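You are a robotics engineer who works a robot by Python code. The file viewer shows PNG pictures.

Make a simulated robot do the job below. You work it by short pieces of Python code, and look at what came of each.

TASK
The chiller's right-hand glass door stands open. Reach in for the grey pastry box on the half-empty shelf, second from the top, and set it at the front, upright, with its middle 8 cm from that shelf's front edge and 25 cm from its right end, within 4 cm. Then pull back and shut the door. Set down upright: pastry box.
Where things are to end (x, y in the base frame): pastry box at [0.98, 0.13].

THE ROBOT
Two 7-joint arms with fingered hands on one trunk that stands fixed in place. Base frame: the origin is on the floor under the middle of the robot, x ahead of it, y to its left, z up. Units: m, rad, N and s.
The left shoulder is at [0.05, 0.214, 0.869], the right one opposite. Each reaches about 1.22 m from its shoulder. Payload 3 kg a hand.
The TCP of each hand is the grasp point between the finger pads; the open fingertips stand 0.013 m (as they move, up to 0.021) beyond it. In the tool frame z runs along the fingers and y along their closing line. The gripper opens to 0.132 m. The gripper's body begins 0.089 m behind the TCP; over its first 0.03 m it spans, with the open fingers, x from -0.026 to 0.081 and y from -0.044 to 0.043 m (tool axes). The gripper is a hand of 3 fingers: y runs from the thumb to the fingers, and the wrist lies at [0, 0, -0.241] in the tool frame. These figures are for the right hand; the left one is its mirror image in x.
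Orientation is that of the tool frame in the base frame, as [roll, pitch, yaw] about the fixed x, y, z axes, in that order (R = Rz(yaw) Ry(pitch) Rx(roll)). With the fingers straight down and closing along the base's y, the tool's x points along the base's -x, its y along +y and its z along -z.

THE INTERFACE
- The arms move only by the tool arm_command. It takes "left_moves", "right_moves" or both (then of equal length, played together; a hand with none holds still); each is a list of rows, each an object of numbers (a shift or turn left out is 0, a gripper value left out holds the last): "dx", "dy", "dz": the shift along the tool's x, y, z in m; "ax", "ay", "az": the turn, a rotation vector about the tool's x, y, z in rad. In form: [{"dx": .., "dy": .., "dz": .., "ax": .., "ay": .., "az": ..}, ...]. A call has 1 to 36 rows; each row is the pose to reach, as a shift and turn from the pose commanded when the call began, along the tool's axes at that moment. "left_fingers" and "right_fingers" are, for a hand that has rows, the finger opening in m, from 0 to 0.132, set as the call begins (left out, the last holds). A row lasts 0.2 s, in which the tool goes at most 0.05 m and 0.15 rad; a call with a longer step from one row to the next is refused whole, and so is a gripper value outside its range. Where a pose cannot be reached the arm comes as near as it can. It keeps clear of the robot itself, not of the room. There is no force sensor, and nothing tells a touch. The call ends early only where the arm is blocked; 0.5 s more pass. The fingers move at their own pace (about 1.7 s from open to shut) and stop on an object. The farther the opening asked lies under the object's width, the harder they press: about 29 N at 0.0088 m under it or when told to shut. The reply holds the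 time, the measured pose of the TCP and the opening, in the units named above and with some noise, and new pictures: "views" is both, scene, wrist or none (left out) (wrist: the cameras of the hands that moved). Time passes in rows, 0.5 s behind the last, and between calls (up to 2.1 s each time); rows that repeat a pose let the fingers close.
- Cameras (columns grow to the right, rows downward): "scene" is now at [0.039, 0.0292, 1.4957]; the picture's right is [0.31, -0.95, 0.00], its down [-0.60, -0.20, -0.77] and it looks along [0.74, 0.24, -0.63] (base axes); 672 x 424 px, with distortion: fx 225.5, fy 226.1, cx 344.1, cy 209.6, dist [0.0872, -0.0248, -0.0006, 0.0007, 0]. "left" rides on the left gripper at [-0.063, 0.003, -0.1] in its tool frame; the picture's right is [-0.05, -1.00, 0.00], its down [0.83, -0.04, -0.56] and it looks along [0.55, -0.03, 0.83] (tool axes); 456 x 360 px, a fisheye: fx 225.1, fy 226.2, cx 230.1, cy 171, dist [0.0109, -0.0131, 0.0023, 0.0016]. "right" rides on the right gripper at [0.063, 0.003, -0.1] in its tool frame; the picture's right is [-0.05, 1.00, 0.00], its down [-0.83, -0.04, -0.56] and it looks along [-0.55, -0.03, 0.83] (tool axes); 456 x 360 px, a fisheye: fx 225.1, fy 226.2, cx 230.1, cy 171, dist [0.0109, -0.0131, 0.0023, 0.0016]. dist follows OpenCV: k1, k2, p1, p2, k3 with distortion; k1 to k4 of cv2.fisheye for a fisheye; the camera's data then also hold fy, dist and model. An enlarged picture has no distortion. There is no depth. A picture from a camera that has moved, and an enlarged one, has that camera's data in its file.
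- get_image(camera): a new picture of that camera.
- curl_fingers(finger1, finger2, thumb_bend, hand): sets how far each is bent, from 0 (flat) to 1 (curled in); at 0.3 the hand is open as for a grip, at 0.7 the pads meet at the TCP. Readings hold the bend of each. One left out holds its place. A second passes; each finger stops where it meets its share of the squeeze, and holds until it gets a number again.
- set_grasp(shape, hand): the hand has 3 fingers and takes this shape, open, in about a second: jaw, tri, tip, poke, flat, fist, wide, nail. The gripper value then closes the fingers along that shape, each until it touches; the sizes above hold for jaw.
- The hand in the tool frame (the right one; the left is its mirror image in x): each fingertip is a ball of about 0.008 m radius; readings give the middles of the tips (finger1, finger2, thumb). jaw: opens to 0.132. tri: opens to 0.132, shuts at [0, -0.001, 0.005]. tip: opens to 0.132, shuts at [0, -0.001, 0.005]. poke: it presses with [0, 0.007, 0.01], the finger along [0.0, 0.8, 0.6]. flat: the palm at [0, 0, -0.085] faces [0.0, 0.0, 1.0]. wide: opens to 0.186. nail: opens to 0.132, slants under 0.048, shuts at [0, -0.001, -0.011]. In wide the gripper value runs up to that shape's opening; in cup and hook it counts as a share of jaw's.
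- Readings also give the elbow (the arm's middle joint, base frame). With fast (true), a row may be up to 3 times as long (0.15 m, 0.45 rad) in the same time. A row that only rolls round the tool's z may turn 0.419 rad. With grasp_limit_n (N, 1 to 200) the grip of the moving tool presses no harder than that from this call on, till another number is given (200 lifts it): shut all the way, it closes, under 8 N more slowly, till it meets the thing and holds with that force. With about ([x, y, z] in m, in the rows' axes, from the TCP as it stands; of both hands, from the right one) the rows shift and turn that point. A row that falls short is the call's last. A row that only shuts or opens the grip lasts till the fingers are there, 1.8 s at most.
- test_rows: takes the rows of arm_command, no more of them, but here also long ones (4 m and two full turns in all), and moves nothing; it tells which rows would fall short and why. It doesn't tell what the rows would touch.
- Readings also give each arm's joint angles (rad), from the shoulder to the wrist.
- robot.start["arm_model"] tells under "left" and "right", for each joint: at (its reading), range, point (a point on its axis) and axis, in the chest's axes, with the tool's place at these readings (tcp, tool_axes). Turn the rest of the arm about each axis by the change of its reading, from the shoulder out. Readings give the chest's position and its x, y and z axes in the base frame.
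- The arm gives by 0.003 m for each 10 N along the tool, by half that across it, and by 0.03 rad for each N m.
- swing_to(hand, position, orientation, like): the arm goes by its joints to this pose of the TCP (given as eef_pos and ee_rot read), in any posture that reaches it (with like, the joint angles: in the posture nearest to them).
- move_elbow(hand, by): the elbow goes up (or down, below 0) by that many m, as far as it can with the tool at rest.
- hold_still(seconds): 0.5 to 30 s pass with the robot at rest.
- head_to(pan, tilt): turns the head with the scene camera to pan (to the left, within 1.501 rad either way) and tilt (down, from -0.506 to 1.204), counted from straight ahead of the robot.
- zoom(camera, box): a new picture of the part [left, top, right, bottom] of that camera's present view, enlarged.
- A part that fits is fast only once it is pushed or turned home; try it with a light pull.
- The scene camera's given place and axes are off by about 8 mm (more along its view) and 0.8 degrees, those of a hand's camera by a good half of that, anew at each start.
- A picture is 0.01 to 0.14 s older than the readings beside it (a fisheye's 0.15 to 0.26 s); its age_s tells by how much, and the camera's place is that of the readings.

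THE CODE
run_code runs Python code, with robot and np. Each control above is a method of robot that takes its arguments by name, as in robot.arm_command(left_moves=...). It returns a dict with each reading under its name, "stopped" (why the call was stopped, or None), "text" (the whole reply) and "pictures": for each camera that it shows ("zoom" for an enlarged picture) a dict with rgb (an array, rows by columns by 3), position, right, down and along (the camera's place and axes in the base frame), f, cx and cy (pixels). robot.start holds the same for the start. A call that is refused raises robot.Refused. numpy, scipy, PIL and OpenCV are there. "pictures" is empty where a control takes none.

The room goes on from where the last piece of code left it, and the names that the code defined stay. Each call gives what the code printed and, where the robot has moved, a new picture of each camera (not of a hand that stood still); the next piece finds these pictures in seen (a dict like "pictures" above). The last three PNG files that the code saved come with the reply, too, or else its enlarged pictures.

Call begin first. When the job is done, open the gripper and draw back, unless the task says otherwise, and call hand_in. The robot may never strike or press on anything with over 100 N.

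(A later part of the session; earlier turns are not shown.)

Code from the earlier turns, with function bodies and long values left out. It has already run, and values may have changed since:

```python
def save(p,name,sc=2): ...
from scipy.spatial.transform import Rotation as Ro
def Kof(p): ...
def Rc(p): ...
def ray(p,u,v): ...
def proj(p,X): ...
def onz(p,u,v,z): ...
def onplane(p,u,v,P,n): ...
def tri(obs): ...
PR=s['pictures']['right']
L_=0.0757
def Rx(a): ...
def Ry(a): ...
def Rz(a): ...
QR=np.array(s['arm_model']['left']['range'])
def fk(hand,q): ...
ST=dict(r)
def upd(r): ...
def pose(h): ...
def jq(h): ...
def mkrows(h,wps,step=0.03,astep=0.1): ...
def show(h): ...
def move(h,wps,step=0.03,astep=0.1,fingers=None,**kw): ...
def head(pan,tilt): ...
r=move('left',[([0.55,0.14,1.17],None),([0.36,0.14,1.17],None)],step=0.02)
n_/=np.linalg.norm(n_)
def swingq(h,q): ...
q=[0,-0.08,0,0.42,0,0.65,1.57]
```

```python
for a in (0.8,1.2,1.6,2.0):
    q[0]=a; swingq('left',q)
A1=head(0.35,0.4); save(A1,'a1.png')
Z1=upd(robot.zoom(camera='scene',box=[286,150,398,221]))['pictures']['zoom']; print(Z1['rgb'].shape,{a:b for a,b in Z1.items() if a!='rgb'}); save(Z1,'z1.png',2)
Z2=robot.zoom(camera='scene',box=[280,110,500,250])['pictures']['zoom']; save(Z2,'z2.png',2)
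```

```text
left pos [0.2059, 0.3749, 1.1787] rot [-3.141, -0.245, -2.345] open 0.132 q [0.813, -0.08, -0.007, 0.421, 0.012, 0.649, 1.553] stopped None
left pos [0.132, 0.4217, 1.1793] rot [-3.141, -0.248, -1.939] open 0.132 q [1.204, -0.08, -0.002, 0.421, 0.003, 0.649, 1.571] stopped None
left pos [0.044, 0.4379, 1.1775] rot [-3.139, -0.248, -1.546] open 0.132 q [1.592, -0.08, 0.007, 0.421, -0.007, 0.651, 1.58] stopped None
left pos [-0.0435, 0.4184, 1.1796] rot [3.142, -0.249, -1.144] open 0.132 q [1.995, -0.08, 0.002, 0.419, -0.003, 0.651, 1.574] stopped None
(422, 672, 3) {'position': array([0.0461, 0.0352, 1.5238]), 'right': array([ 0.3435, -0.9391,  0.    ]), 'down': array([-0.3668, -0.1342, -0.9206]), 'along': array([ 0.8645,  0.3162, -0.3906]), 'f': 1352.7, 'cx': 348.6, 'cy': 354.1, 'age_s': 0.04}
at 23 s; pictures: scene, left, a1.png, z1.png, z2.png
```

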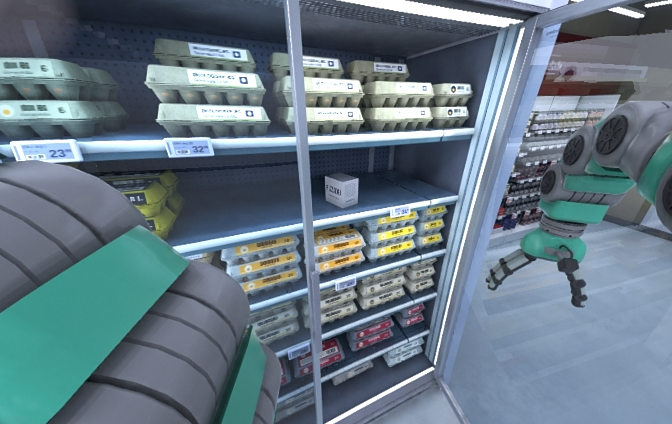

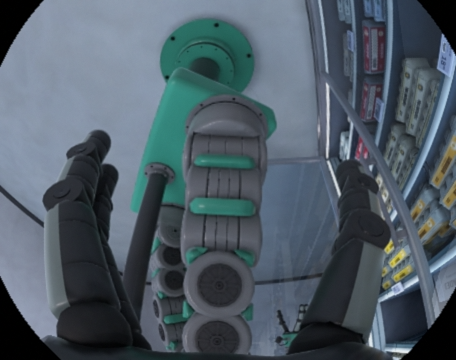

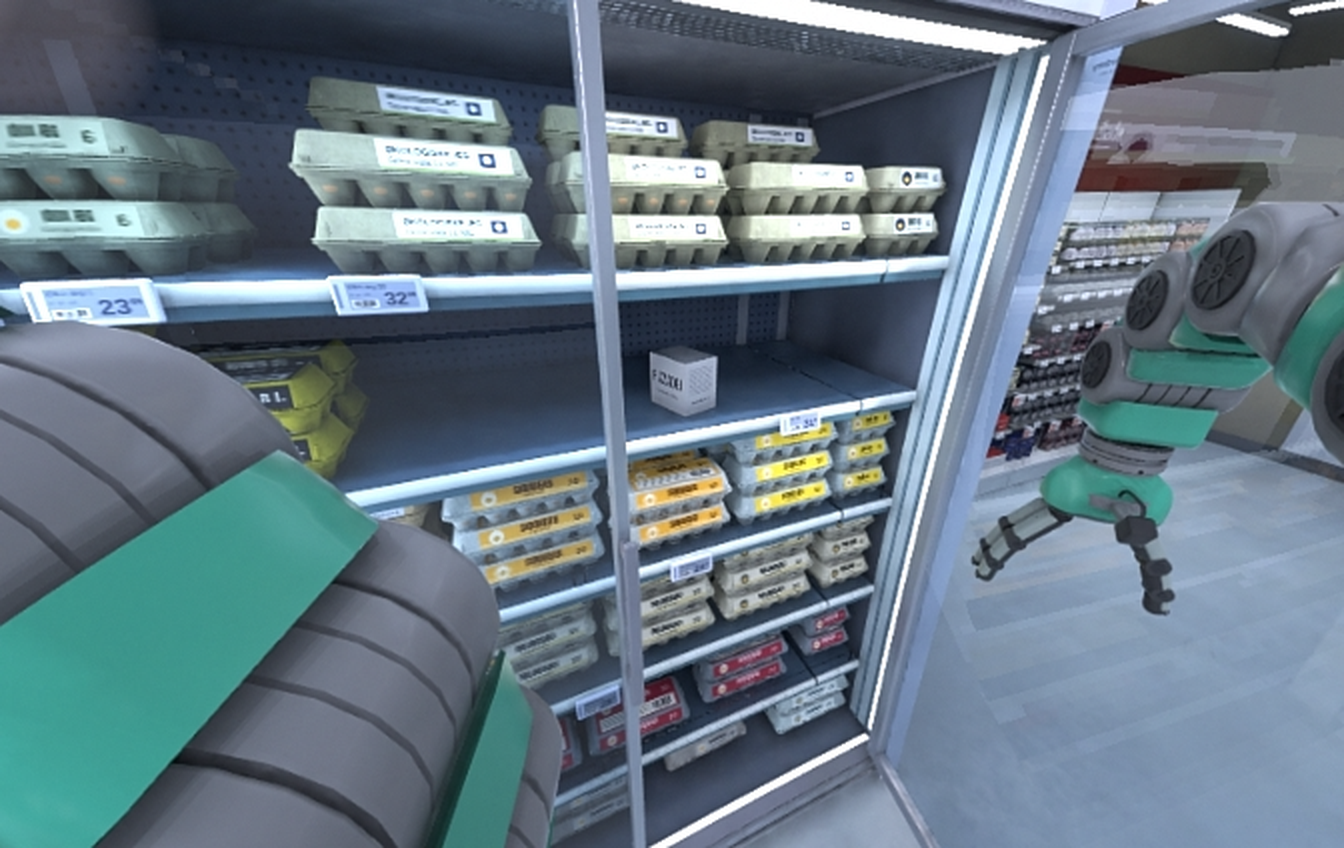

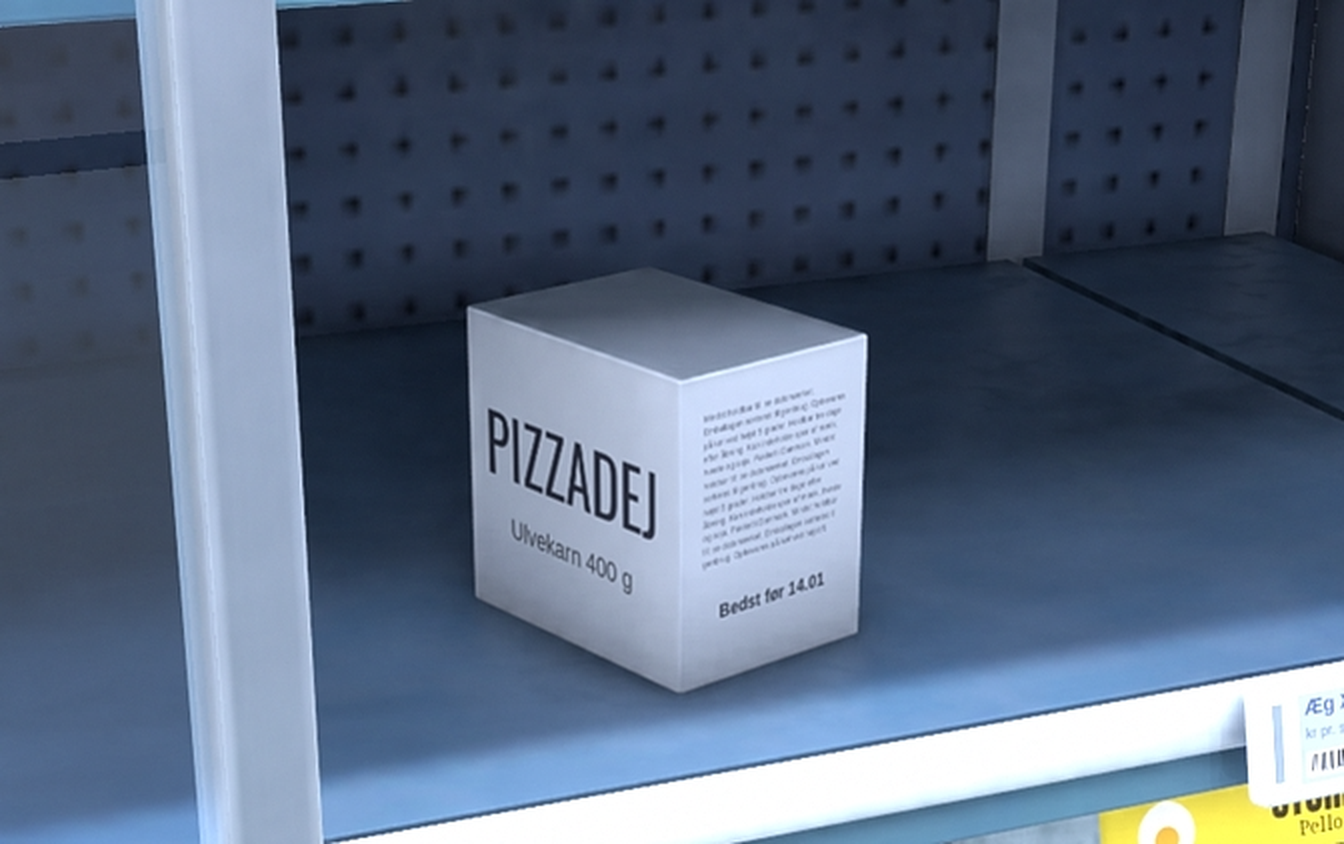

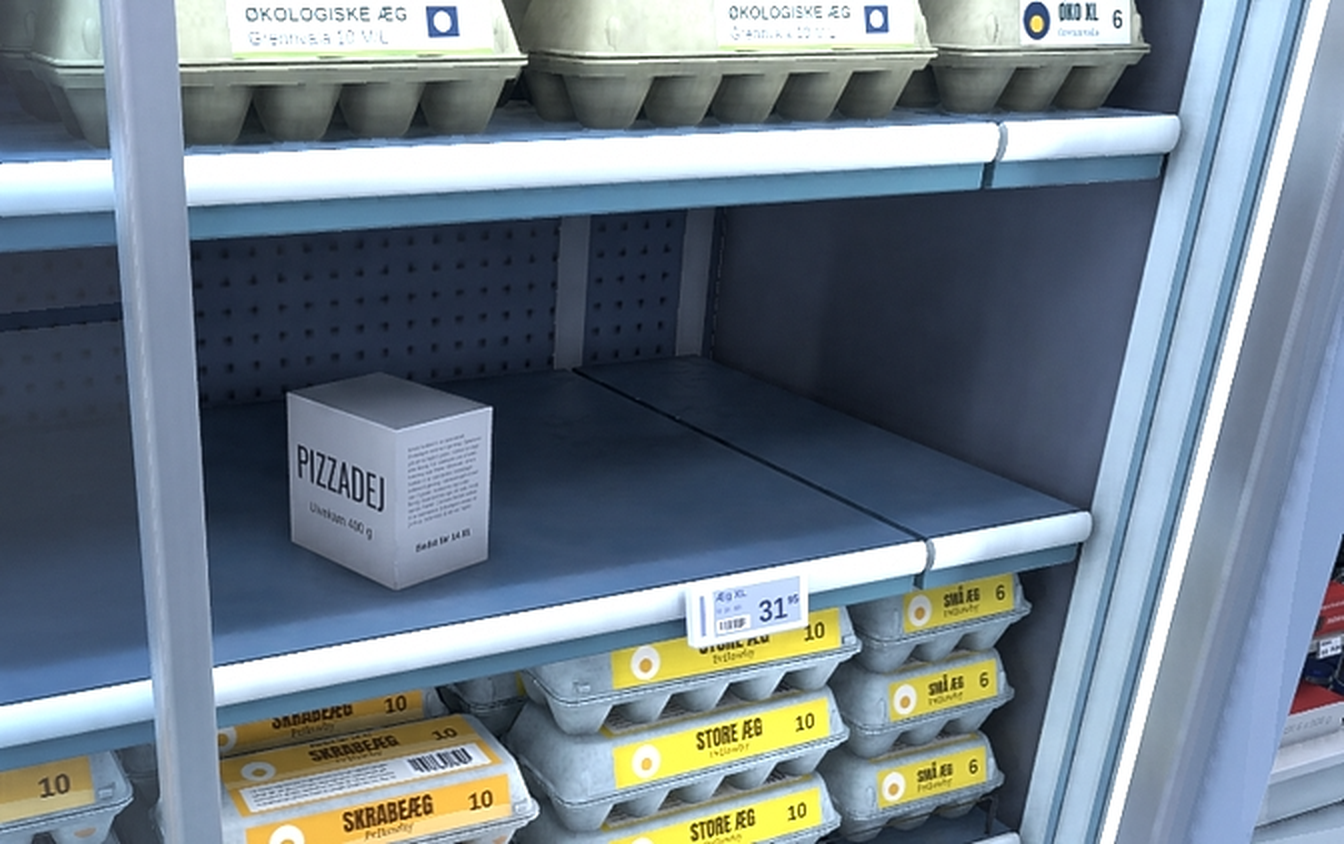

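```python
from scipy.optimize import least_squares
print(tri([(Z2,1090/2,525/2),(PR,862/3,1055/3)]))
for z in (1.13,1.15,1.17):
    print(z,[onz(Z1,u/2,v/2,z)[:2] for u,v in [(476,597),(682,693),(858,632)]],[onz(Z2,u/2,v/2,z)[:2] for u,v in [(215,667),(925,540),(1085,512),(705,356)]])
def Rtool(az,pitch=0,roll=0):
    # fingers along azimuth az, pitched down by pitch, camera on top
    z=np.array([np.cos(az)*np.cos(pitch),np.sin(az)*np.cos(pitch),-np.sin(pitch)])
    y=np.array([np.sin(az),-np.cos(az),0]); x=np.cross(y,z)
    return np.stack([x,y,z],1)@Rz(roll)
def ik(h,p,R,q0,w=0.003):
    q0=np.clip(np.array(q0,float),QR[:,0]+1e-3,QR[:,1]-1e-3)
    def f(q):
        a,B,_=fk(h,q); return np.r_[a-p,0.3*Ro.from_matrix(R.T@B).as_rotvec(),w*(q-q0)*np.array([1,3,2,4,1,3,1])]
    o=least_squares(f,q0,bounds=(QR[:,0],QR[:,1])); return o.x,np.linalg.norm(o.fun[:6])
D=np.radians
for p,az,pi in [([0.58,0.0,1.28],30,15),([0.65,0.05,1.25],40,10),([0.8,0.2,1.23],45,10),([0.93,0.33,1.22],45,10),([0.93,0.33,1.22],45,0),([0.98,0.13,1.22],45,10),([0.98,0.13,1.22],30,10)]:
    q,e=ik('right',np.array(p),Rtool(D(az),D(pi)),[-0.4,0.1,0,0.4,0,-0.1,1.57]); print(p,az,pi,q,round(e,4)); print(fk('right',q)[2][[4,6,9,11,12,13]].round(2).tolist())
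```

```text
(array([ 1.1246, -0.1044,  1.1634]), [np.float64(0.01126681952142082), np.float64(0.01126681952142059)])
1.13 [array([0.9967, 0.4801]), array([0.9295, 0.3644]), array([1.0129, 0.3205])] [array([0.768 , 0.4311]), array([1.1759, 0.001 ]), array([ 1.2946, -0.1259]), array([1.7677, 0.2693])]
1.15 [array([0.9484, 0.4575]), array([0.8846, 0.3477]), array([0.9638, 0.306 ])] [array([0.7313, 0.411 ]), array([1.1185, 0.0028]), array([ 1.2312, -0.1177]), array([1.6803, 0.2574])]
1.17 [array([0.9001, 0.4349]), array([0.8398, 0.331 ]), array([0.9147, 0.2915])] [array([0.6946, 0.3909]), array([1.0611, 0.0045]), array([ 1.1678, -0.1095]), array([1.5929, 0.2455])]
[0.58, 0.0, 1.28] 30 15 [-0.3007 -0.091   0.1755  0.5681 -0.2187 -0.0423  1.43  ] 0.0001
[[0.01, -0.23, 1.18], [-0.02, -0.27, 1.32], [0.14, -0.26, 1.44], [0.25, -0.19, 1.39], [0.32, -0.15, 1.37], [0.38, -0.12, 1.34]]
[0.65, 0.05, 1.25] 40 10 [-0.3575 -0.0064  0.36    0.5314 -0.5897 -0.073   1.3798] 0.0001
[[0.05, -0.21, 1.18], [0.07, -0.29, 1.31], [0.26, -0.29, 1.39], [0.36, -0.2, 1.33], [0.41, -0.15, 1.31], [0.47, -0.1, 1.29]]
[0.8, 0.2, 1.23] 45 10 [-0.3085  0.1744 -0.0362  0.3576 -1.1391 -0.1643  2.6465] 0.0003
[[0.12, -0.19, 1.17], [0.19, -0.16, 1.3], [0.38, -0.09, 1.37], [0.51, -0.04, 1.31], [0.57, -0.01, 1.29], [0.63, 0.03, 1.27]]
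[0.93, 0.33, 1.22] 45 10 [-0.4587  0.3426 -0.0051  0.1613 -1.4692 -0.0967  3.002 ] 0.0423
[[0.17, -0.15, 1.12], [0.29, -0.09, 1.2], [0.49, 0.01, 1.25], [0.61, 0.07, 1.24], [0.67, 0.11, 1.23], [0.73, 0.15, 1.22]]
[0.93, 0.33, 1.22] 45 0 [-0.4375  0.3776 -0.012   0.1175 -1.4261 -0.1083  3.002 ] 0.0057
[[0.18, -0.15, 1.11], [0.31, -0.09, 1.18], [0.51, 0.01, 1.22], [0.63, 0.07, 1.22], [0.7, 0.11, 1.22], [0.76, 0.16, 1.22]]
[0.98, 0.13, 1.22] 45 10 [-0.1785  0.3211 -0.0004  0.1863 -1.5264 -0.1899  3.002 ] 0.0343
[[0.18, -0.19, 1.13], [0.3, -0.17, 1.22], [0.52, -0.13, 1.27], [0.65, -0.1, 1.25], [0.72, -0.08, 1.24], [0.79, -0.04, 1.23]]
[0.98, 0.13, 1.22] 30 10 [-0.2765  0.3    -0.0032  0.2062 -1.4665 -0.0773  3.002 ] 0.018
[[0.17, -0.18, 1.14], [0.28, -0.15, 1.23], [0.49, -0.09, 1.29], [0.63, -0.05, 1.27], [0.7, -0.02, 1.25], [0.76, 0.01, 1.24]]
at 23 s; pictures: none, as the robot has not moved
```

```python
H=np.array([0.995,-0.169,0]); n_=np.array([0.7071,0.7071,0]); r_=np.array([0.7071,-0.7071,0])
def ab(p): p=np.array(p)-H; return np.stack([p@r_,p@n_,p[...,2]],-1)
def body(h,q):
    p,R,pts=fk(h,q); g=1 if h=='right' else -1
    S=[(x,0.065) for x in pts[:14]]+[(pts[14],0.05)]
    for t,rad in [([0,0,-0.11],0.05),([0.063*g,0,-0.09],0.025),([0,0.074,0],0.022),([0,-0.074,0],0.012),([0,0.055,-0.05],0.025),([0,-0.055,-0.05],0.02)]:
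        S.append((p+R@np.array(t),rad))
    return np.array([a for a,b in S]),np.array([b for a,b in S])
def segd(P,A,B):
    P=P[:,:2];A=np.array(A)[:2];B=np.array(B)[:2];t=np.clip((P-A)@(B-A)/((B-A)@(B-A)),0,1)
    return np.linalg.norm(P-(A+t[:,None]*(B-A)),axis=1)
DE=np.array([0.45,-0.513]); LE=np.array([0.54,0.305])
def clear(h,q):
    P,rad=body(h,q)
    return dict(door=(segd(P,H,DE)-rad-0.015).min().round(3),left=min((segd(P,LE,LE-r_[:2])-rad-0.015).min(),(segd(P,[0.5,0.287],[0.5,0.288])-rad-0.015).min()).round(3),bmax=(ab(P)[:,1]+rad).max().round(3),head=(segd(P,[-0.05,0],[0.04,0])-rad).min().round(3))
def chk(h,qa,qb,n=6):
    for t in np.linspace(0,1,n):
        q=np.array(qa)*(1-t)+np.array(qb)*t; print(round(t,2),fk(h,q)[0],{k:float(v) for k,v in clear(h,q).items()})
q1=np.array([-0.3,0.03,0.0,0.35,0,0.5,-0.6])
q2,e=ik('right',np.array([0.6,0.05,1.3]),Rtool(D(28),D(5)),[-0.45,-0.05,0,0.5,0,-0.1,1.57],w=0.01); print(q2,e)
chk('right',jq('right'),q1); chk('right',q1,q2)
```

```text
[-0.4176 -0.0657  0.0479  0.5799 -0.0974 -0.1534  1.5599] 0.0003289670973791129
0.0 [ 0.5583 -0.2143  1.1585] {'door': 0.105, 'left': 0.394, 'bmax': -0.267, 'head': 0.149}
0.2 [ 0.551  -0.1843  1.1608] {'door': 0.14, 'left': 0.366, 'bmax': -0.244, 'head': 0.149}
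0.4 [ 0.5418 -0.1551  1.1627] {'door': 0.177, 'left': 0.339, 'bmax': -0.224, 'head': 0.149}
0.6 [ 0.5307 -0.1268  1.1644] {'door': 0.212, 'left': 0.314, 'bmax': -0.208, 'head': 0.147}
0.8 [ 0.5177 -0.0996  1.1656] {'door': 0.243, 'left': 0.291, 'bmax': -0.195, 'head': 0.145}
1.0 [ 0.503  -0.0736  1.1665] {'door': 0.273, 'left': 0.27, 'bmax': -0.186, 'head': 0.142}
0.0 [ 0.503  -0.0736  1.1665] {'door': 0.273, 'left': 0.27, 'bmax': -0.186, 'head': 0.142}
0.2 [ 0.5537 -0.0501  1.1674] {'door': 0.279, 'left': 0.253, 'bmax': -0.141, 'head': 0.145}
0.4 [ 0.5924 -0.0243  1.1836] {'door': 0.27, 'left': 0.231, 'bmax': -0.118, 'head': 0.149}
0.6 [0.6147 0.0028 1.2133] {'door': 0.259, 'left': 0.223, 'bmax': -0.113, 'head': 0.149}
0.8 [0.6178 0.0287 1.2533] {'door': 0.264, 'left': 0.19, 'bmax': -0.102, 'head': 0.149}
1.0 [0.6001 0.0501 1.3001] {'door': 0.285, 'left': 0.157, 'bmax': -0.091, 'head': 0.149}
at 23 s; pictures: none, as the robot has not moved
```

```python
swingq('right',q1)
swingq('right',(q1+q2)/2)
swingq('right',q2)
robot.hold_still(seconds=0.5)
B1=upd(robot.get_image(camera='right'))['pictures']['right']; save(B1,'b1.png',3)
```

```text
right pos [0.5023, -0.0745, 1.1663] rot [3.016, 0.089, 2.466] open 0.1321 q [-0.286, 0.03, -0.012, 0.351, 0.021, 0.499, -0.609] stopped None
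right pos [0.6065, -0.0116, 1.1978] rot [2.387, -0.344, 1.603] open 0.1322 q [-0.353, -0.017, 0.019, 0.464, -0.021, 0.173, 0.459] stopped None
right pos [0.5991, 0.0496, 1.3009] rot [3.094, -1.48, 0.535] open 0.1322 q [-0.426, -0.066, 0.063, 0.579, -0.058, -0.152, 1.494] stopped None
at 29 s; pictures: scene, right, b1.png
```

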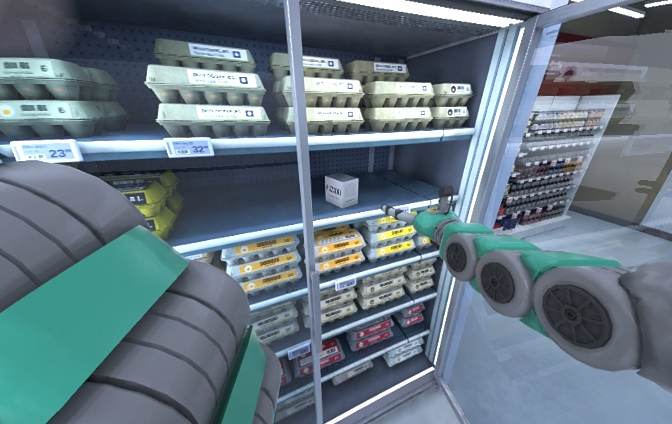

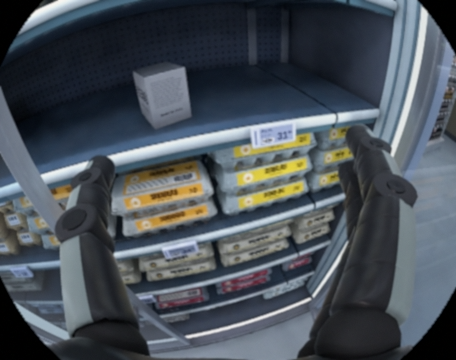

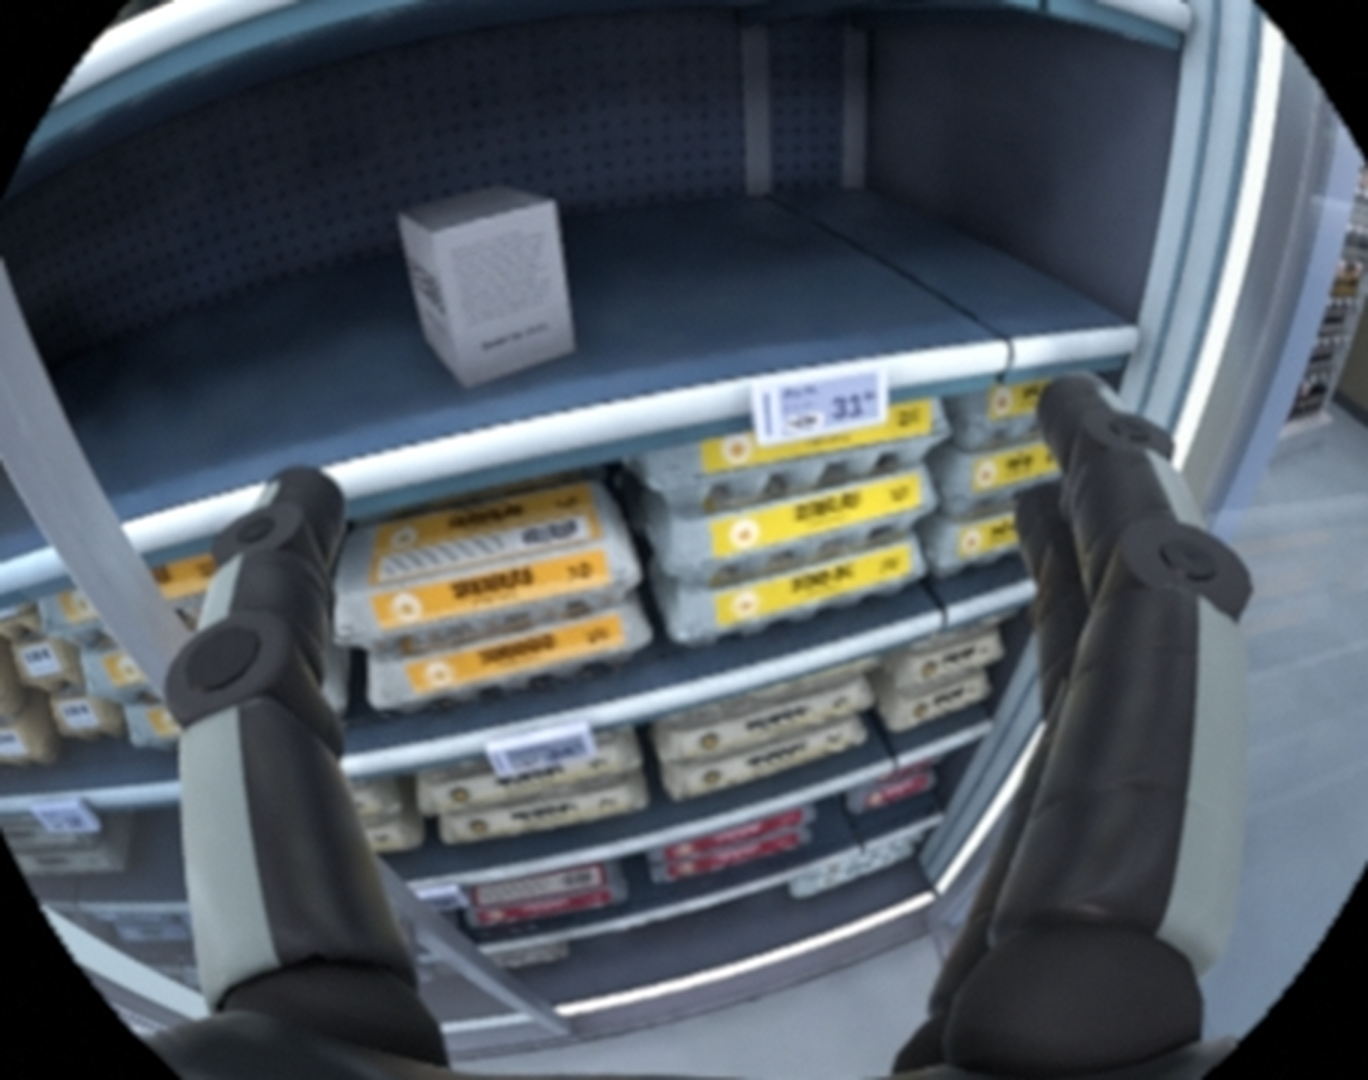

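```python
for nm,a,b in [('fl bot',(682,693),(468,388)),('fr bot',(858,632),(576,347)),('fl top',(682,380),(436,231)),('fr top',(866,335),(555,200)),('bl top',(468,307),(398,213)),('br top',(646,267),(500,186))]:
    print(nm,tri([(Z1,a[0]/2,a[1]/2),(B1,b[0]/3,b[1]/3)]))
for nm,a,b in [('seam',(925,540),(1010,339)),('end',(1087,512),(1137,326)),('tag tl',(686,587),(750,377)),('tag tr',(806,563),(886,368)),('seam back',(574,369),(768,196)),('up end bot',(1162,177),(1178,47))]:
    print(nm,tri([(Z2,a[0]/2,a[1]/2),(B1,b[0]/3,b[1]/3)]))
ZB1=robot.zoom(camera='right',box=[110,45,220,145])['pictures']['zoom']; save(ZB1,'zb1.png',2)
move('right',[([0.74,-0.02,1.27],Rtool(D(45),D(-5)))])
print(clear('right',jq('right')))
robot.hold_still(seconds=0.5)
B2=upd(robot.get_image(camera='right'))['pictures']['right']; save(B2,'b2.png',3)
```

```text
fl bot (array([0.7721, 0.3044, 1.1935]), [np.float64(0.006482822695122323), np.float64(0.006482822695122107)])
fr bot (array([0.8408, 0.2686, 1.1941]), [np.float64(0.005800251925039448), np.float64(0.005800251925039051)])
fl top (array([0.78  , 0.3089, 1.2924]), [np.float64(0.005497661474493732), np.float64(0.005497661474493932)])
fr top (array([0.8471, 0.2721, 1.2924]), [np.float64(0.005716268784587032), np.float64(0.005716268784587063)])
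bl top (array([0.8264, 0.4007, 1.2934]), [np.float64(0.007306821319725252), np.float64(0.007306821319725486)])
br top (array([0.9013, 0.368 , 1.2919]), [np.float64(0.007596935408115246), np.float64(0.007596935408115495)])
seam (array([0.8515, 0.0067, 1.2404]), [np.float64(0.0048534895155263776), np.float64(0.004853489515526318)])
end (array([ 0.9771, -0.0847,  1.2247]), [np.float64(0.005514262776008234), np.float64(0.005514262776008027)])
tag tl (array([0.8292, 0.1394, 1.1996]), [np.float64(0.004405929834349466), np.float64(0.004405929834349689)])
tag tr (array([0.845 , 0.0696, 1.2159]), [np.float64(0.008031947931147995), np.float64(0.008031947931148168)])
seam back (array([1.3791, 0.3454, 1.1825]), [np.float64(0.012820062734795093), np.float64(0.012820062734795223)])
up end bot (array([ 1.15  , -0.1122,  1.4191]), [np.float64(0.0005460478593942542), np.float64(0.0005460478593942322)])
right pos [0.7411, -0.0183, 1.2694] rot [-0.066, -1.482, -2.291] open 0.1322 q [-0.286, 0.075, 0.487, 0.456, -1.614, -0.175, 2.112] stopped None
{'door': np.float64(0.117), 'left': np.float64(0.281), 'bmax': np.float64(-0.052), 'head': np.float64(0.144)}
at 32 s; pictures: scene, right, zb1.png, b2.png
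```

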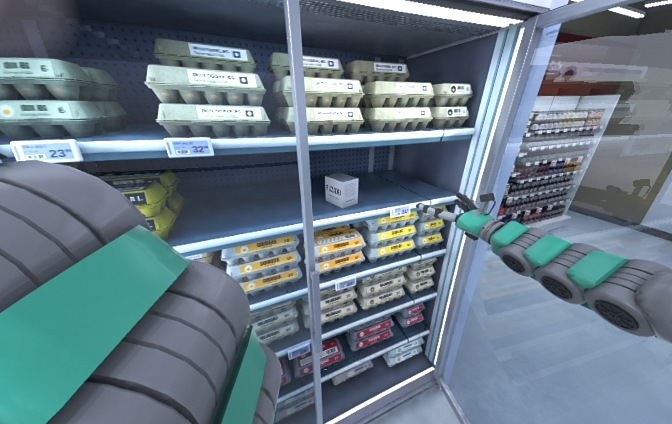

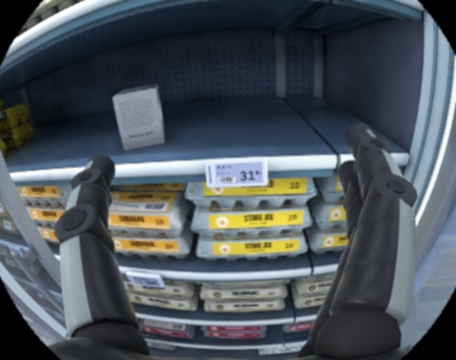

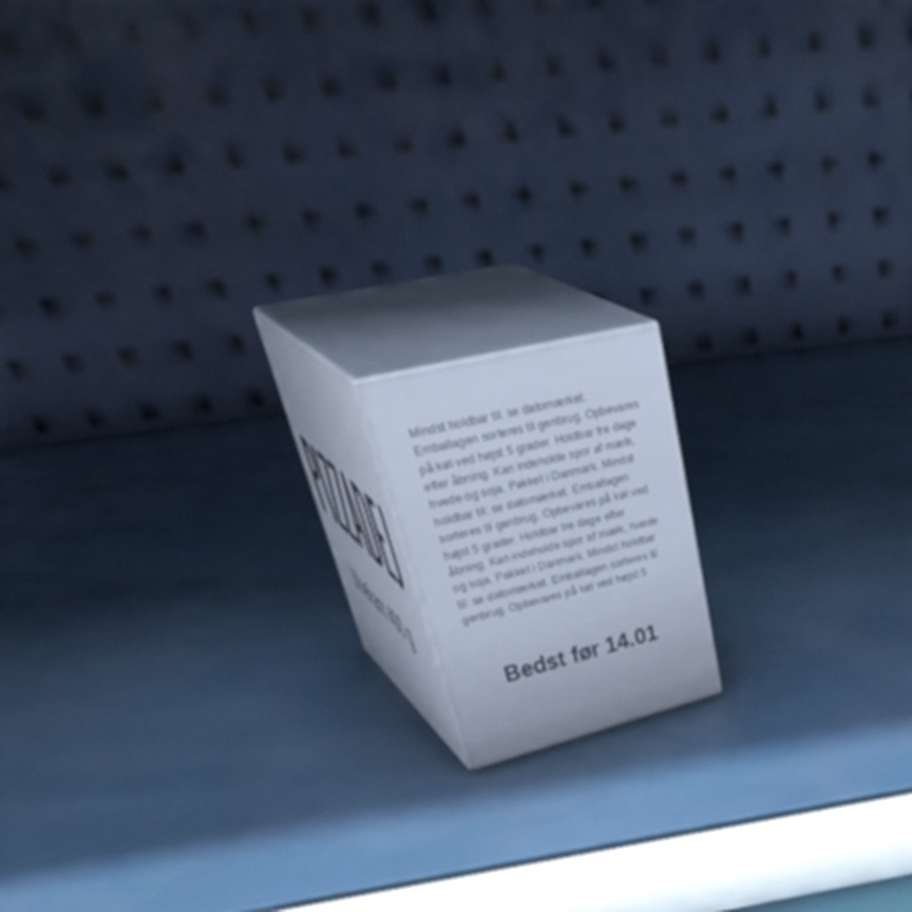

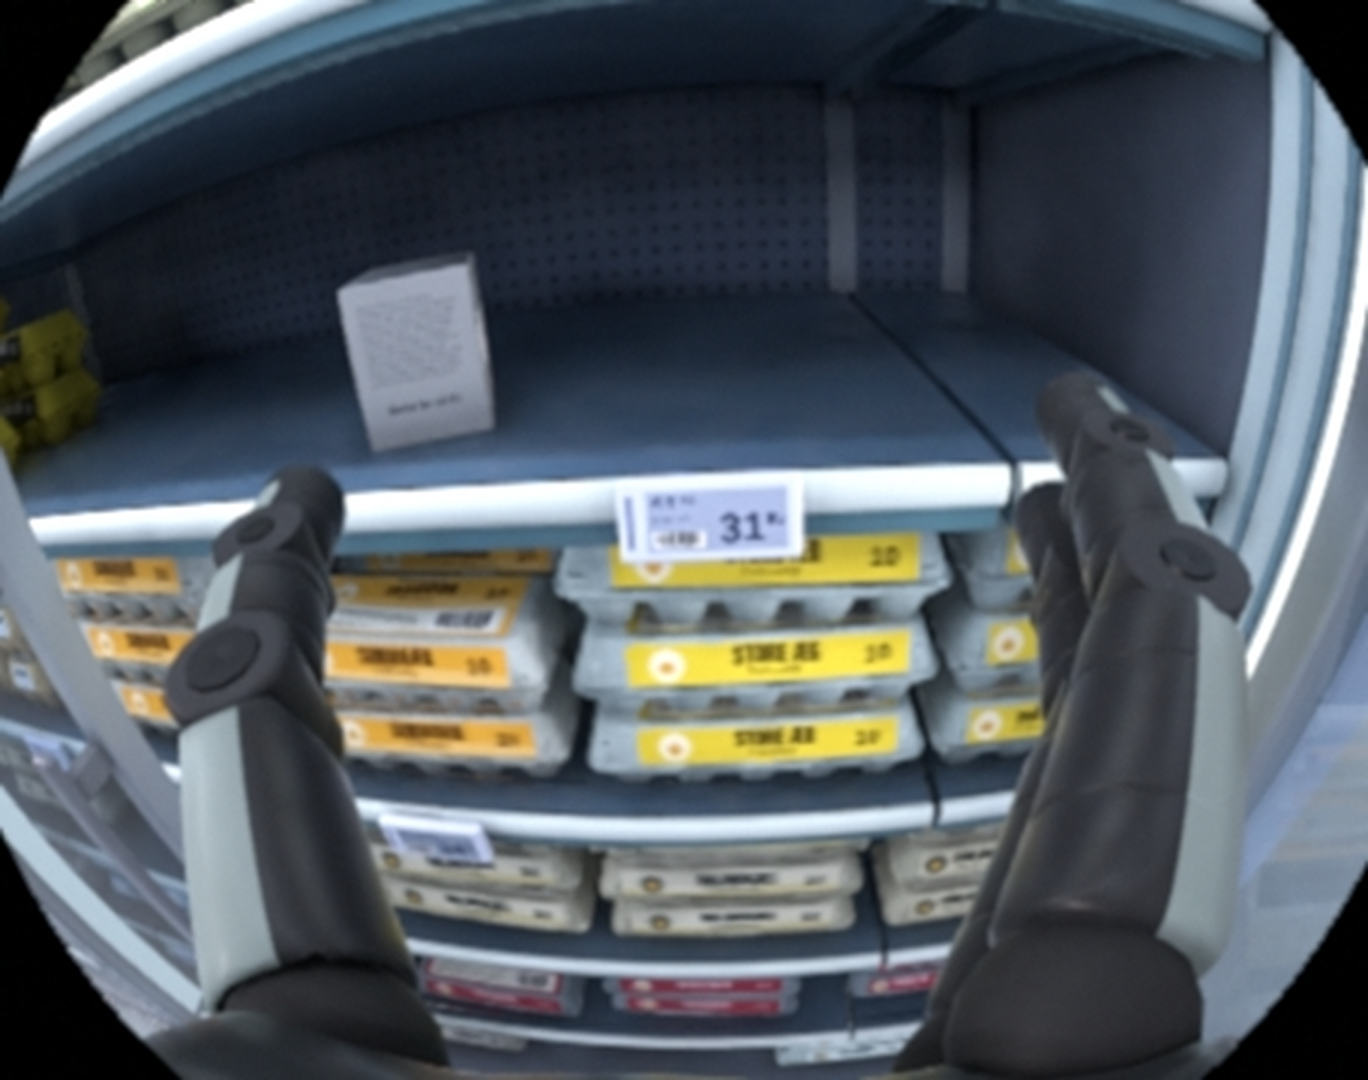

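```python
ZB2=robot.zoom(camera='right',box=[90,65,190,165])['pictures']['zoom']; save(ZB2,'zb2.png',2)
ZB2b=robot.zoom(camera='right',box=[190,100,420,210])['pictures']['zoom']; save(ZB2b,'zb2b.png',3)
print(ZB2['rgb'].shape,ZB2b['rgb'].shape,ZB1['rgb'].shape)
Z3=robot.zoom(camera='scene',box=[390,170,502,241])['pictures']['zoom']; save(Z3,'z3.png',2)
print(ST['right_fingertips'],pose('right'))
```

```text
(456, 456, 3) (456, 456, 3) (456, 456, 3)
[[0.0119, 0.0745, 0.0051], [-0.0119, 0.074, 0.0049], [-0.0001, -0.0743, 0.0039]] (array([ 0.7411, -0.0183,  1.2694]), array([[-0.0585,  0.7067,  0.7051],
       [-0.0667, -0.7075,  0.7036],
       [ 0.9961, -0.0058,  0.0885]]))
at 32 s; pictures: zb2.png, zb2b.png, z3.png
```

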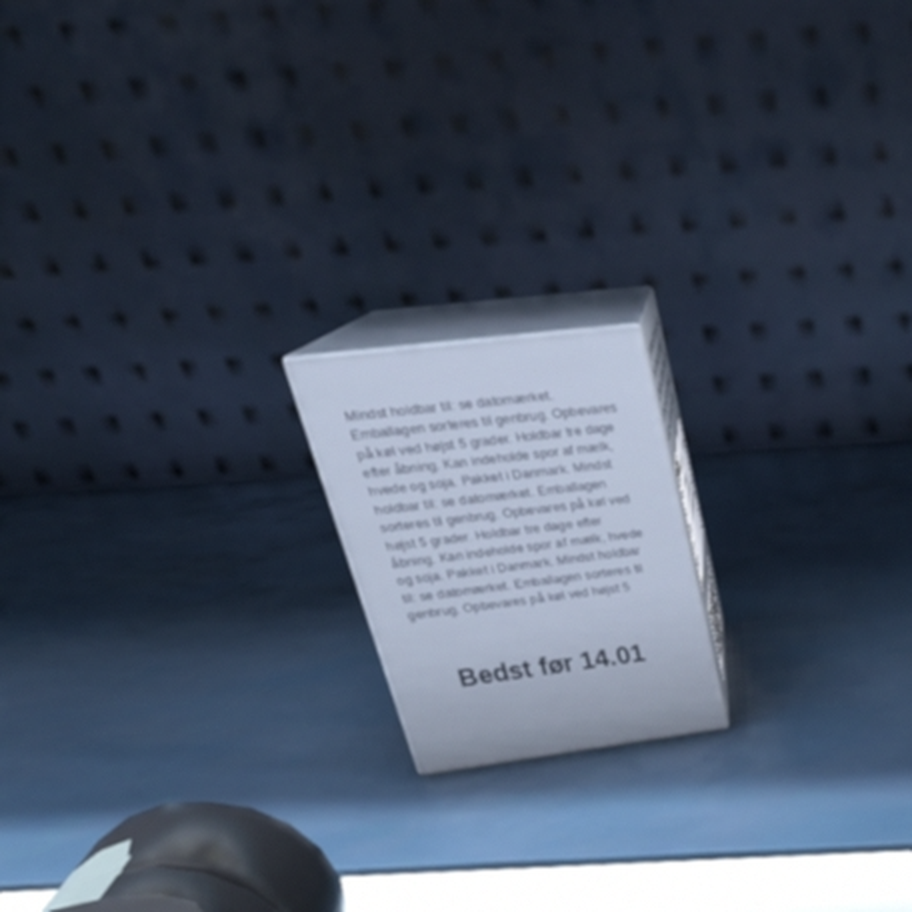

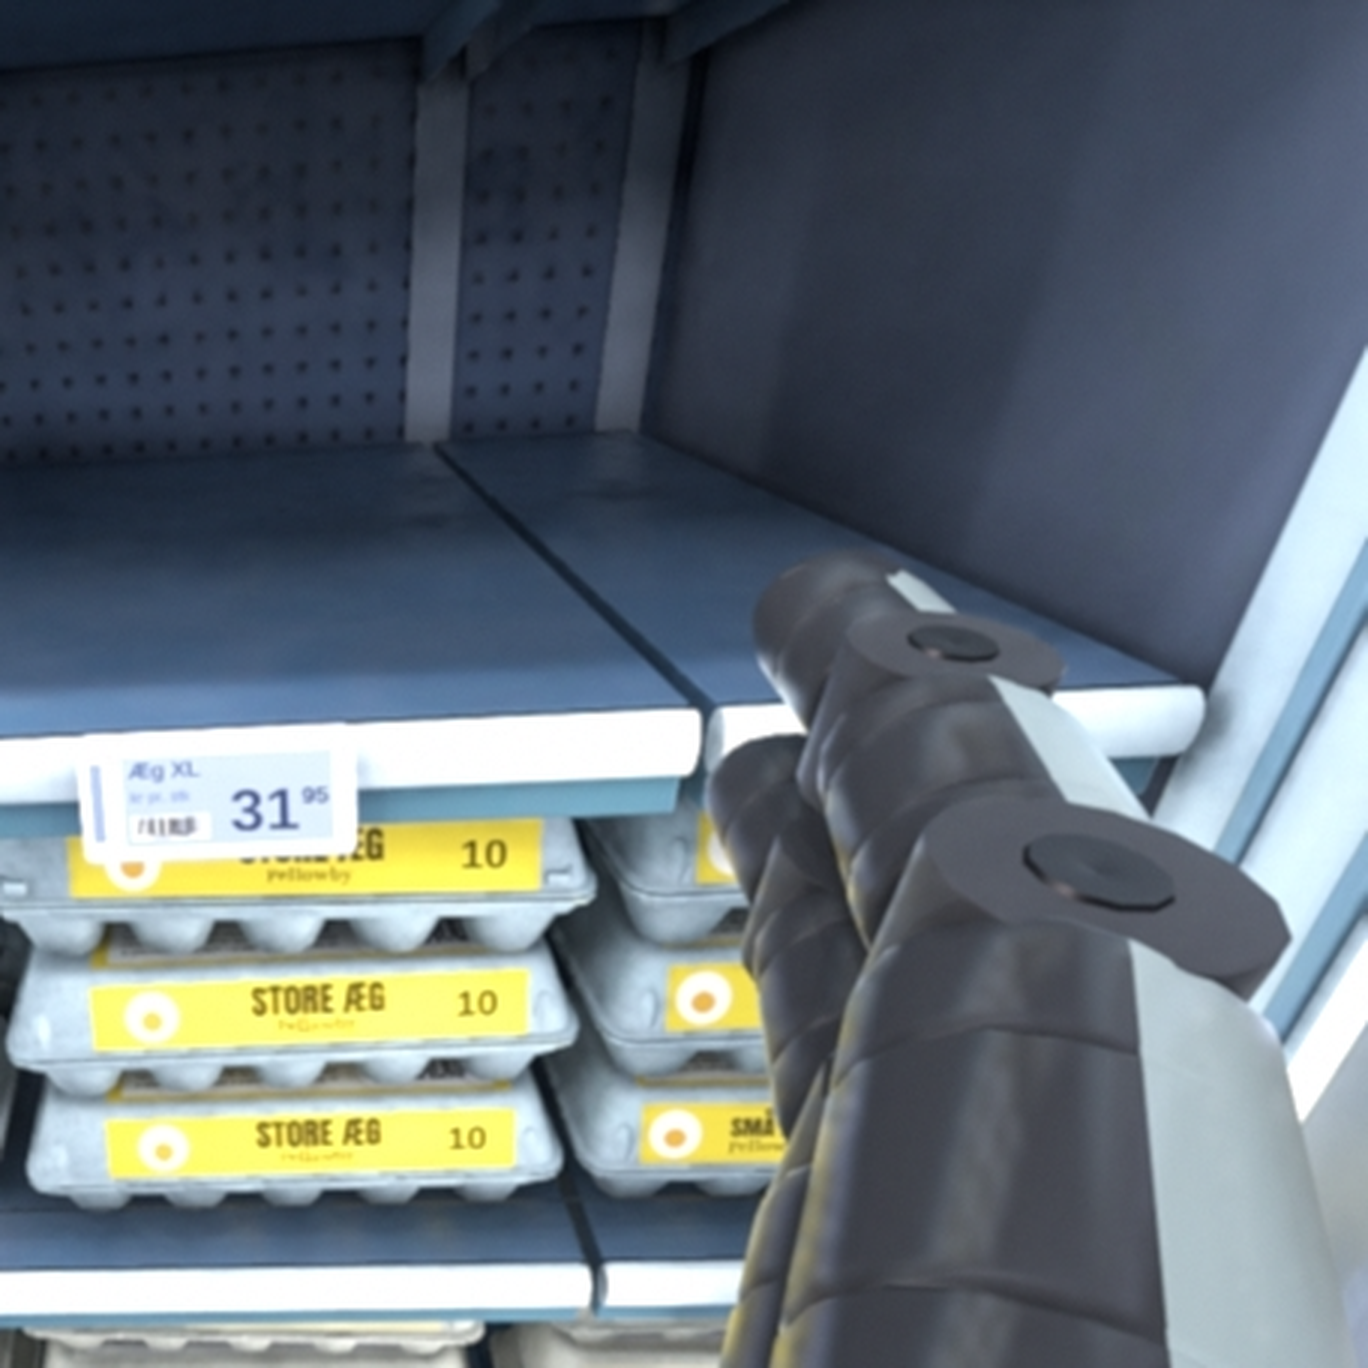

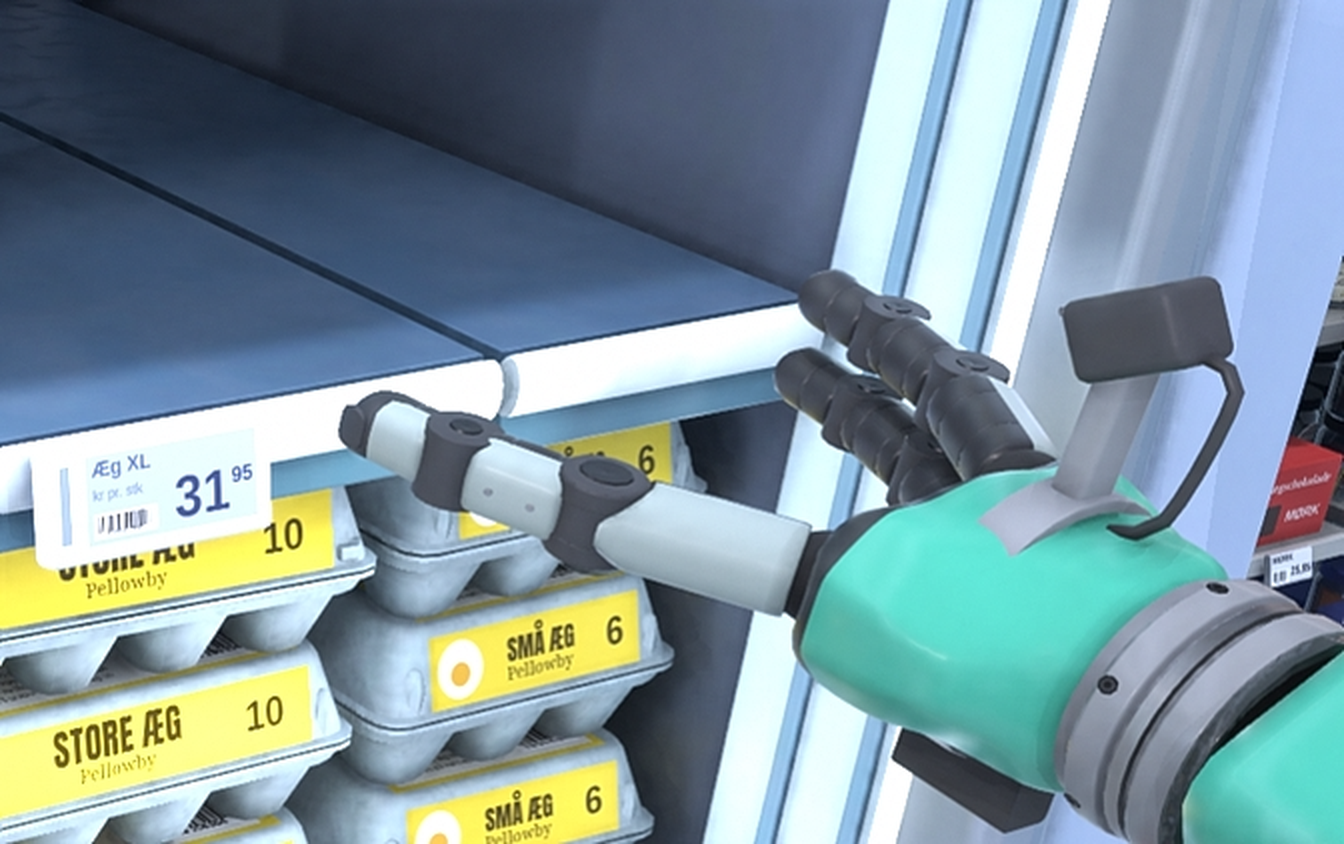

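```python
def corr(p,x):
    R=Rc(p); R2=R@Ro.from_rotvec(x[3:6]).as_matrix(); o=dict(p)
    o['position']=np.array(p['position'])+R@x[:3]; o['right'],o['down'],o['along']=R2.T; return o
def px(u,v,sc): return np.array([(u+0.5)/sc-0.5,(v+0.5)/sc-0.5])
def boxpts(b):
    cx,cy,yaw,w,l,h,z0=b; f=np.array([np.cos(yaw),np.sin(yaw),0]); rr=np.array([np.sin(yaw),-np.cos(yaw),0]); o={}
    for k1,s1 in(('f',-1),('b',1)):
        for k2,s2 in(('l',-1),('r',1)):
            for k3,s3 in(('0',0),('1',1)): o[k1+k2+k3]=np.array([cx,cy,z0+s3*h])+s1*l/2*f+s2*w/2*rr
    return o
pt,Rt=pose('right'); tips={'t%d'%i:pt+Rt@np.array(t) for i,t in enumerate(ST['right_fingertips'])}
OB=[('s',Z1,2,{'bl0':(476,597),'fl0':(682,693),'fr0':(858,632),'fl1':(682,380),'fr1':(866,335),'bl1':(468,307),'br1':(646,267),'sb':(1024,260)}),
('s',Z2,2,{'end':(1087,512),'ub':(1162,177),'tl':(686,587),'se':(925,540),'us':(997,123)}),
('s',Z3,2,{'t0':(826,297),'t1':(801,375),'t2':(366,421),'se':(503,358),'tr':(255,430),'yk':(460,674)}),
('r',ZB1,2,{'fl0':(471,769),'fr0':(722,691),'fl1':(356,378),'fr1':(657,321),'bl1':(253,307),'br1':(515,263),'bl0':(364,648)}),
('r',B1,3,{'se':(1010,339),'end':(1137,326),'sb':(768,196),'ub':(1178,47),'yk':(986,473),'hg':(935,893)}),
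('r',ZB2,2,{'fl0':(421,773),'fr0':(728,727),'fl1':(282,358),'fr1':(640,322),'br1':(651,287),'bl1':(373,311)}),
('r',ZB2b,3,{'se':(705,707),'end':(1198,686),'sb':(436,444),'tr':(330,752),'yk':(703,1001)}),
('r',B2,3,{'ub':(1262,60)}),
('r',PR,3,{'hg':(735,420)}),('s',A1,2,{'hg':(866,736)})]
free=['sb','end','ub','se','tr','yk','hg']
def init(k): return tri([(p,*px(*d[k],sc)) for c,p,sc,d in OB if k in d])[0]
x0=np.r_[np.zeros(12),0.85,0.35,1.1,0.08,0.11,0.1,1.18,np.concatenate([init(k) for k in free]),np.zeros(12)]
nf=len(free)
def res(x,pr=False):
    P=boxpts(x[12:19]); P.update(tips); P.update({k:x[19+3*i:22+3*i] for i,k in enumerate(free)}); out=[]
    e=x[19+3*nf:]
    for c,p,sc,d in OB:
        pc=corr(p,x[:6] if c=='s' else x[6:12])
        if p is ZB1 or p is B1: pc=corr(pc,e[:6])
        if p is ZB2 or p is B2 or p is ZB2b: pc=corr(pc,e[6:])
        for k,uv in d.items():
            if k not in P: continue
            sg=0.0015*p['f']*(2 if (k[0]=='t' and k[1].isdigit()) or p['f']<300 else 1)
            rr=(proj(pc,P[k])[0]-px(*uv,sc))/sg; out+=list(rr)
            if pr: print(c,k,rr.round(1),end='; ')
    out+=list(x[:3]/0.008)+list(x[3:6]/0.012)+list(x[6:9]/0.004)+list(x[9:12]/0.007)+list(e/np.tile([.001]*3+[.003]*3,2))
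    out+=[(P['se'][2]-x[18])/0.002,(P['sb'][2]-x[18])/0.003,(P['end'][2]-x[18])/0.002]
    return np.array(out)
o=least_squares(res,x0); X=o.x; res(X,True); print()
sd=np.sqrt(np.diag(np.linalg.inv(o.jac.T@o.jac)))
print('cams',X[:12]); print('box',X[12:19],np.degrees(X[14]),sd[12:19])
for i,k in enumerate(free): print(k,X[19+3*i:22+3*i],sd[19+3*i:22+3*i])
CS,CR=X[:6],X[6:12]
```

```text
s bl0 [-0.5 -0.1]; s fl0 [-0.5  0.2]; s fr0 [-0.1  0.3]; s fl1 [0.  0.2]; s fr1 [ 0.5 -0.1]; s bl1 [-0.5 -0.5]; s br1 [ 0.5 -0.2]; s sb [0.7 0.3]; s end [ 0.7 -0.1]; s ub [-1.2 -0.2]; s se [0.7 0.3]; s t0 [-0.4 -0.3]; s t1 [-0.5  0. ]; s t2 [1.5 0. ]; s se [-0.3 -0.3]; s tr [0.  0.2]; s yk [-0.3  0.2]; r fl0 [ 0.5 -0.2]; r fr0 [ 0.1 -0.4]; r fl1 [-0.5  0.7]; r fr1 [ 0.2 -0.4]; r bl1 [-0.1  0.3]; r br1 [-0.5 -0.1]; r bl0 [1. 0.]; r se [-0.7 -0. ]; r end [-0.1 -0.5]; r sb [-1.2 -1. ]; r ub [0.5 0.4]; r yk [0.8 0.7]; r hg [-0.4  0.5]; r fl0 [-0.6  0.3]; r fr0 [-0.2  0.1]; r fl1 [ 0.9 -0.7]; r fr1 [-0.2  0.5]; r br1 [ 0.2 -0.2]; r bl1 [-0.5  0.2]; r se [0. 0.]; r end [-0.2  0.1]; r sb [0.1 0.1]; r tr [ 0.  -0.1]; r yk [-0.  -0.3]; r ub [ 0.8 -0.3]; r hg [-0.2  0.5]; s hg [ 0. -0.]; 
cams [ 0.0005 -0.0012 -0.0047 -0.0182  0.0014 -0.0088  0.0024  0.0008  0.0011
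  0.0017 -0.0003  0.0016]
box [0.8397 0.3365 1.07   0.0784 0.1088 0.1031 1.1815] 61.30838818383454 [0.0037 0.0033 0.0057 0.0007 0.0015 0.0009 0.0023]
sb [1.3527 0.3364 1.1798] [0.011  0.0059 0.003 ]
end [ 1.0961 -0.1075  1.181 ] [0.0086 0.0019 0.0029]
ub [ 1.0948 -0.1051  1.4144] [0.0073 0.0021 0.002 ]
se [0.9908 0.0012 1.1817] [0.0054 0.0016 0.0024]
tr [0.8925 0.0753 1.1813] [0.0043 0.0019 0.0024]
yk [ 1.0416 -0.0048  1.0318] [0.0069 0.0019 0.0045]
hg [ 1.0422 -0.158   0.1418] [0.0127 0.0035 0.0243]
at 32 s; pictures: none, as the robot has not moved
```

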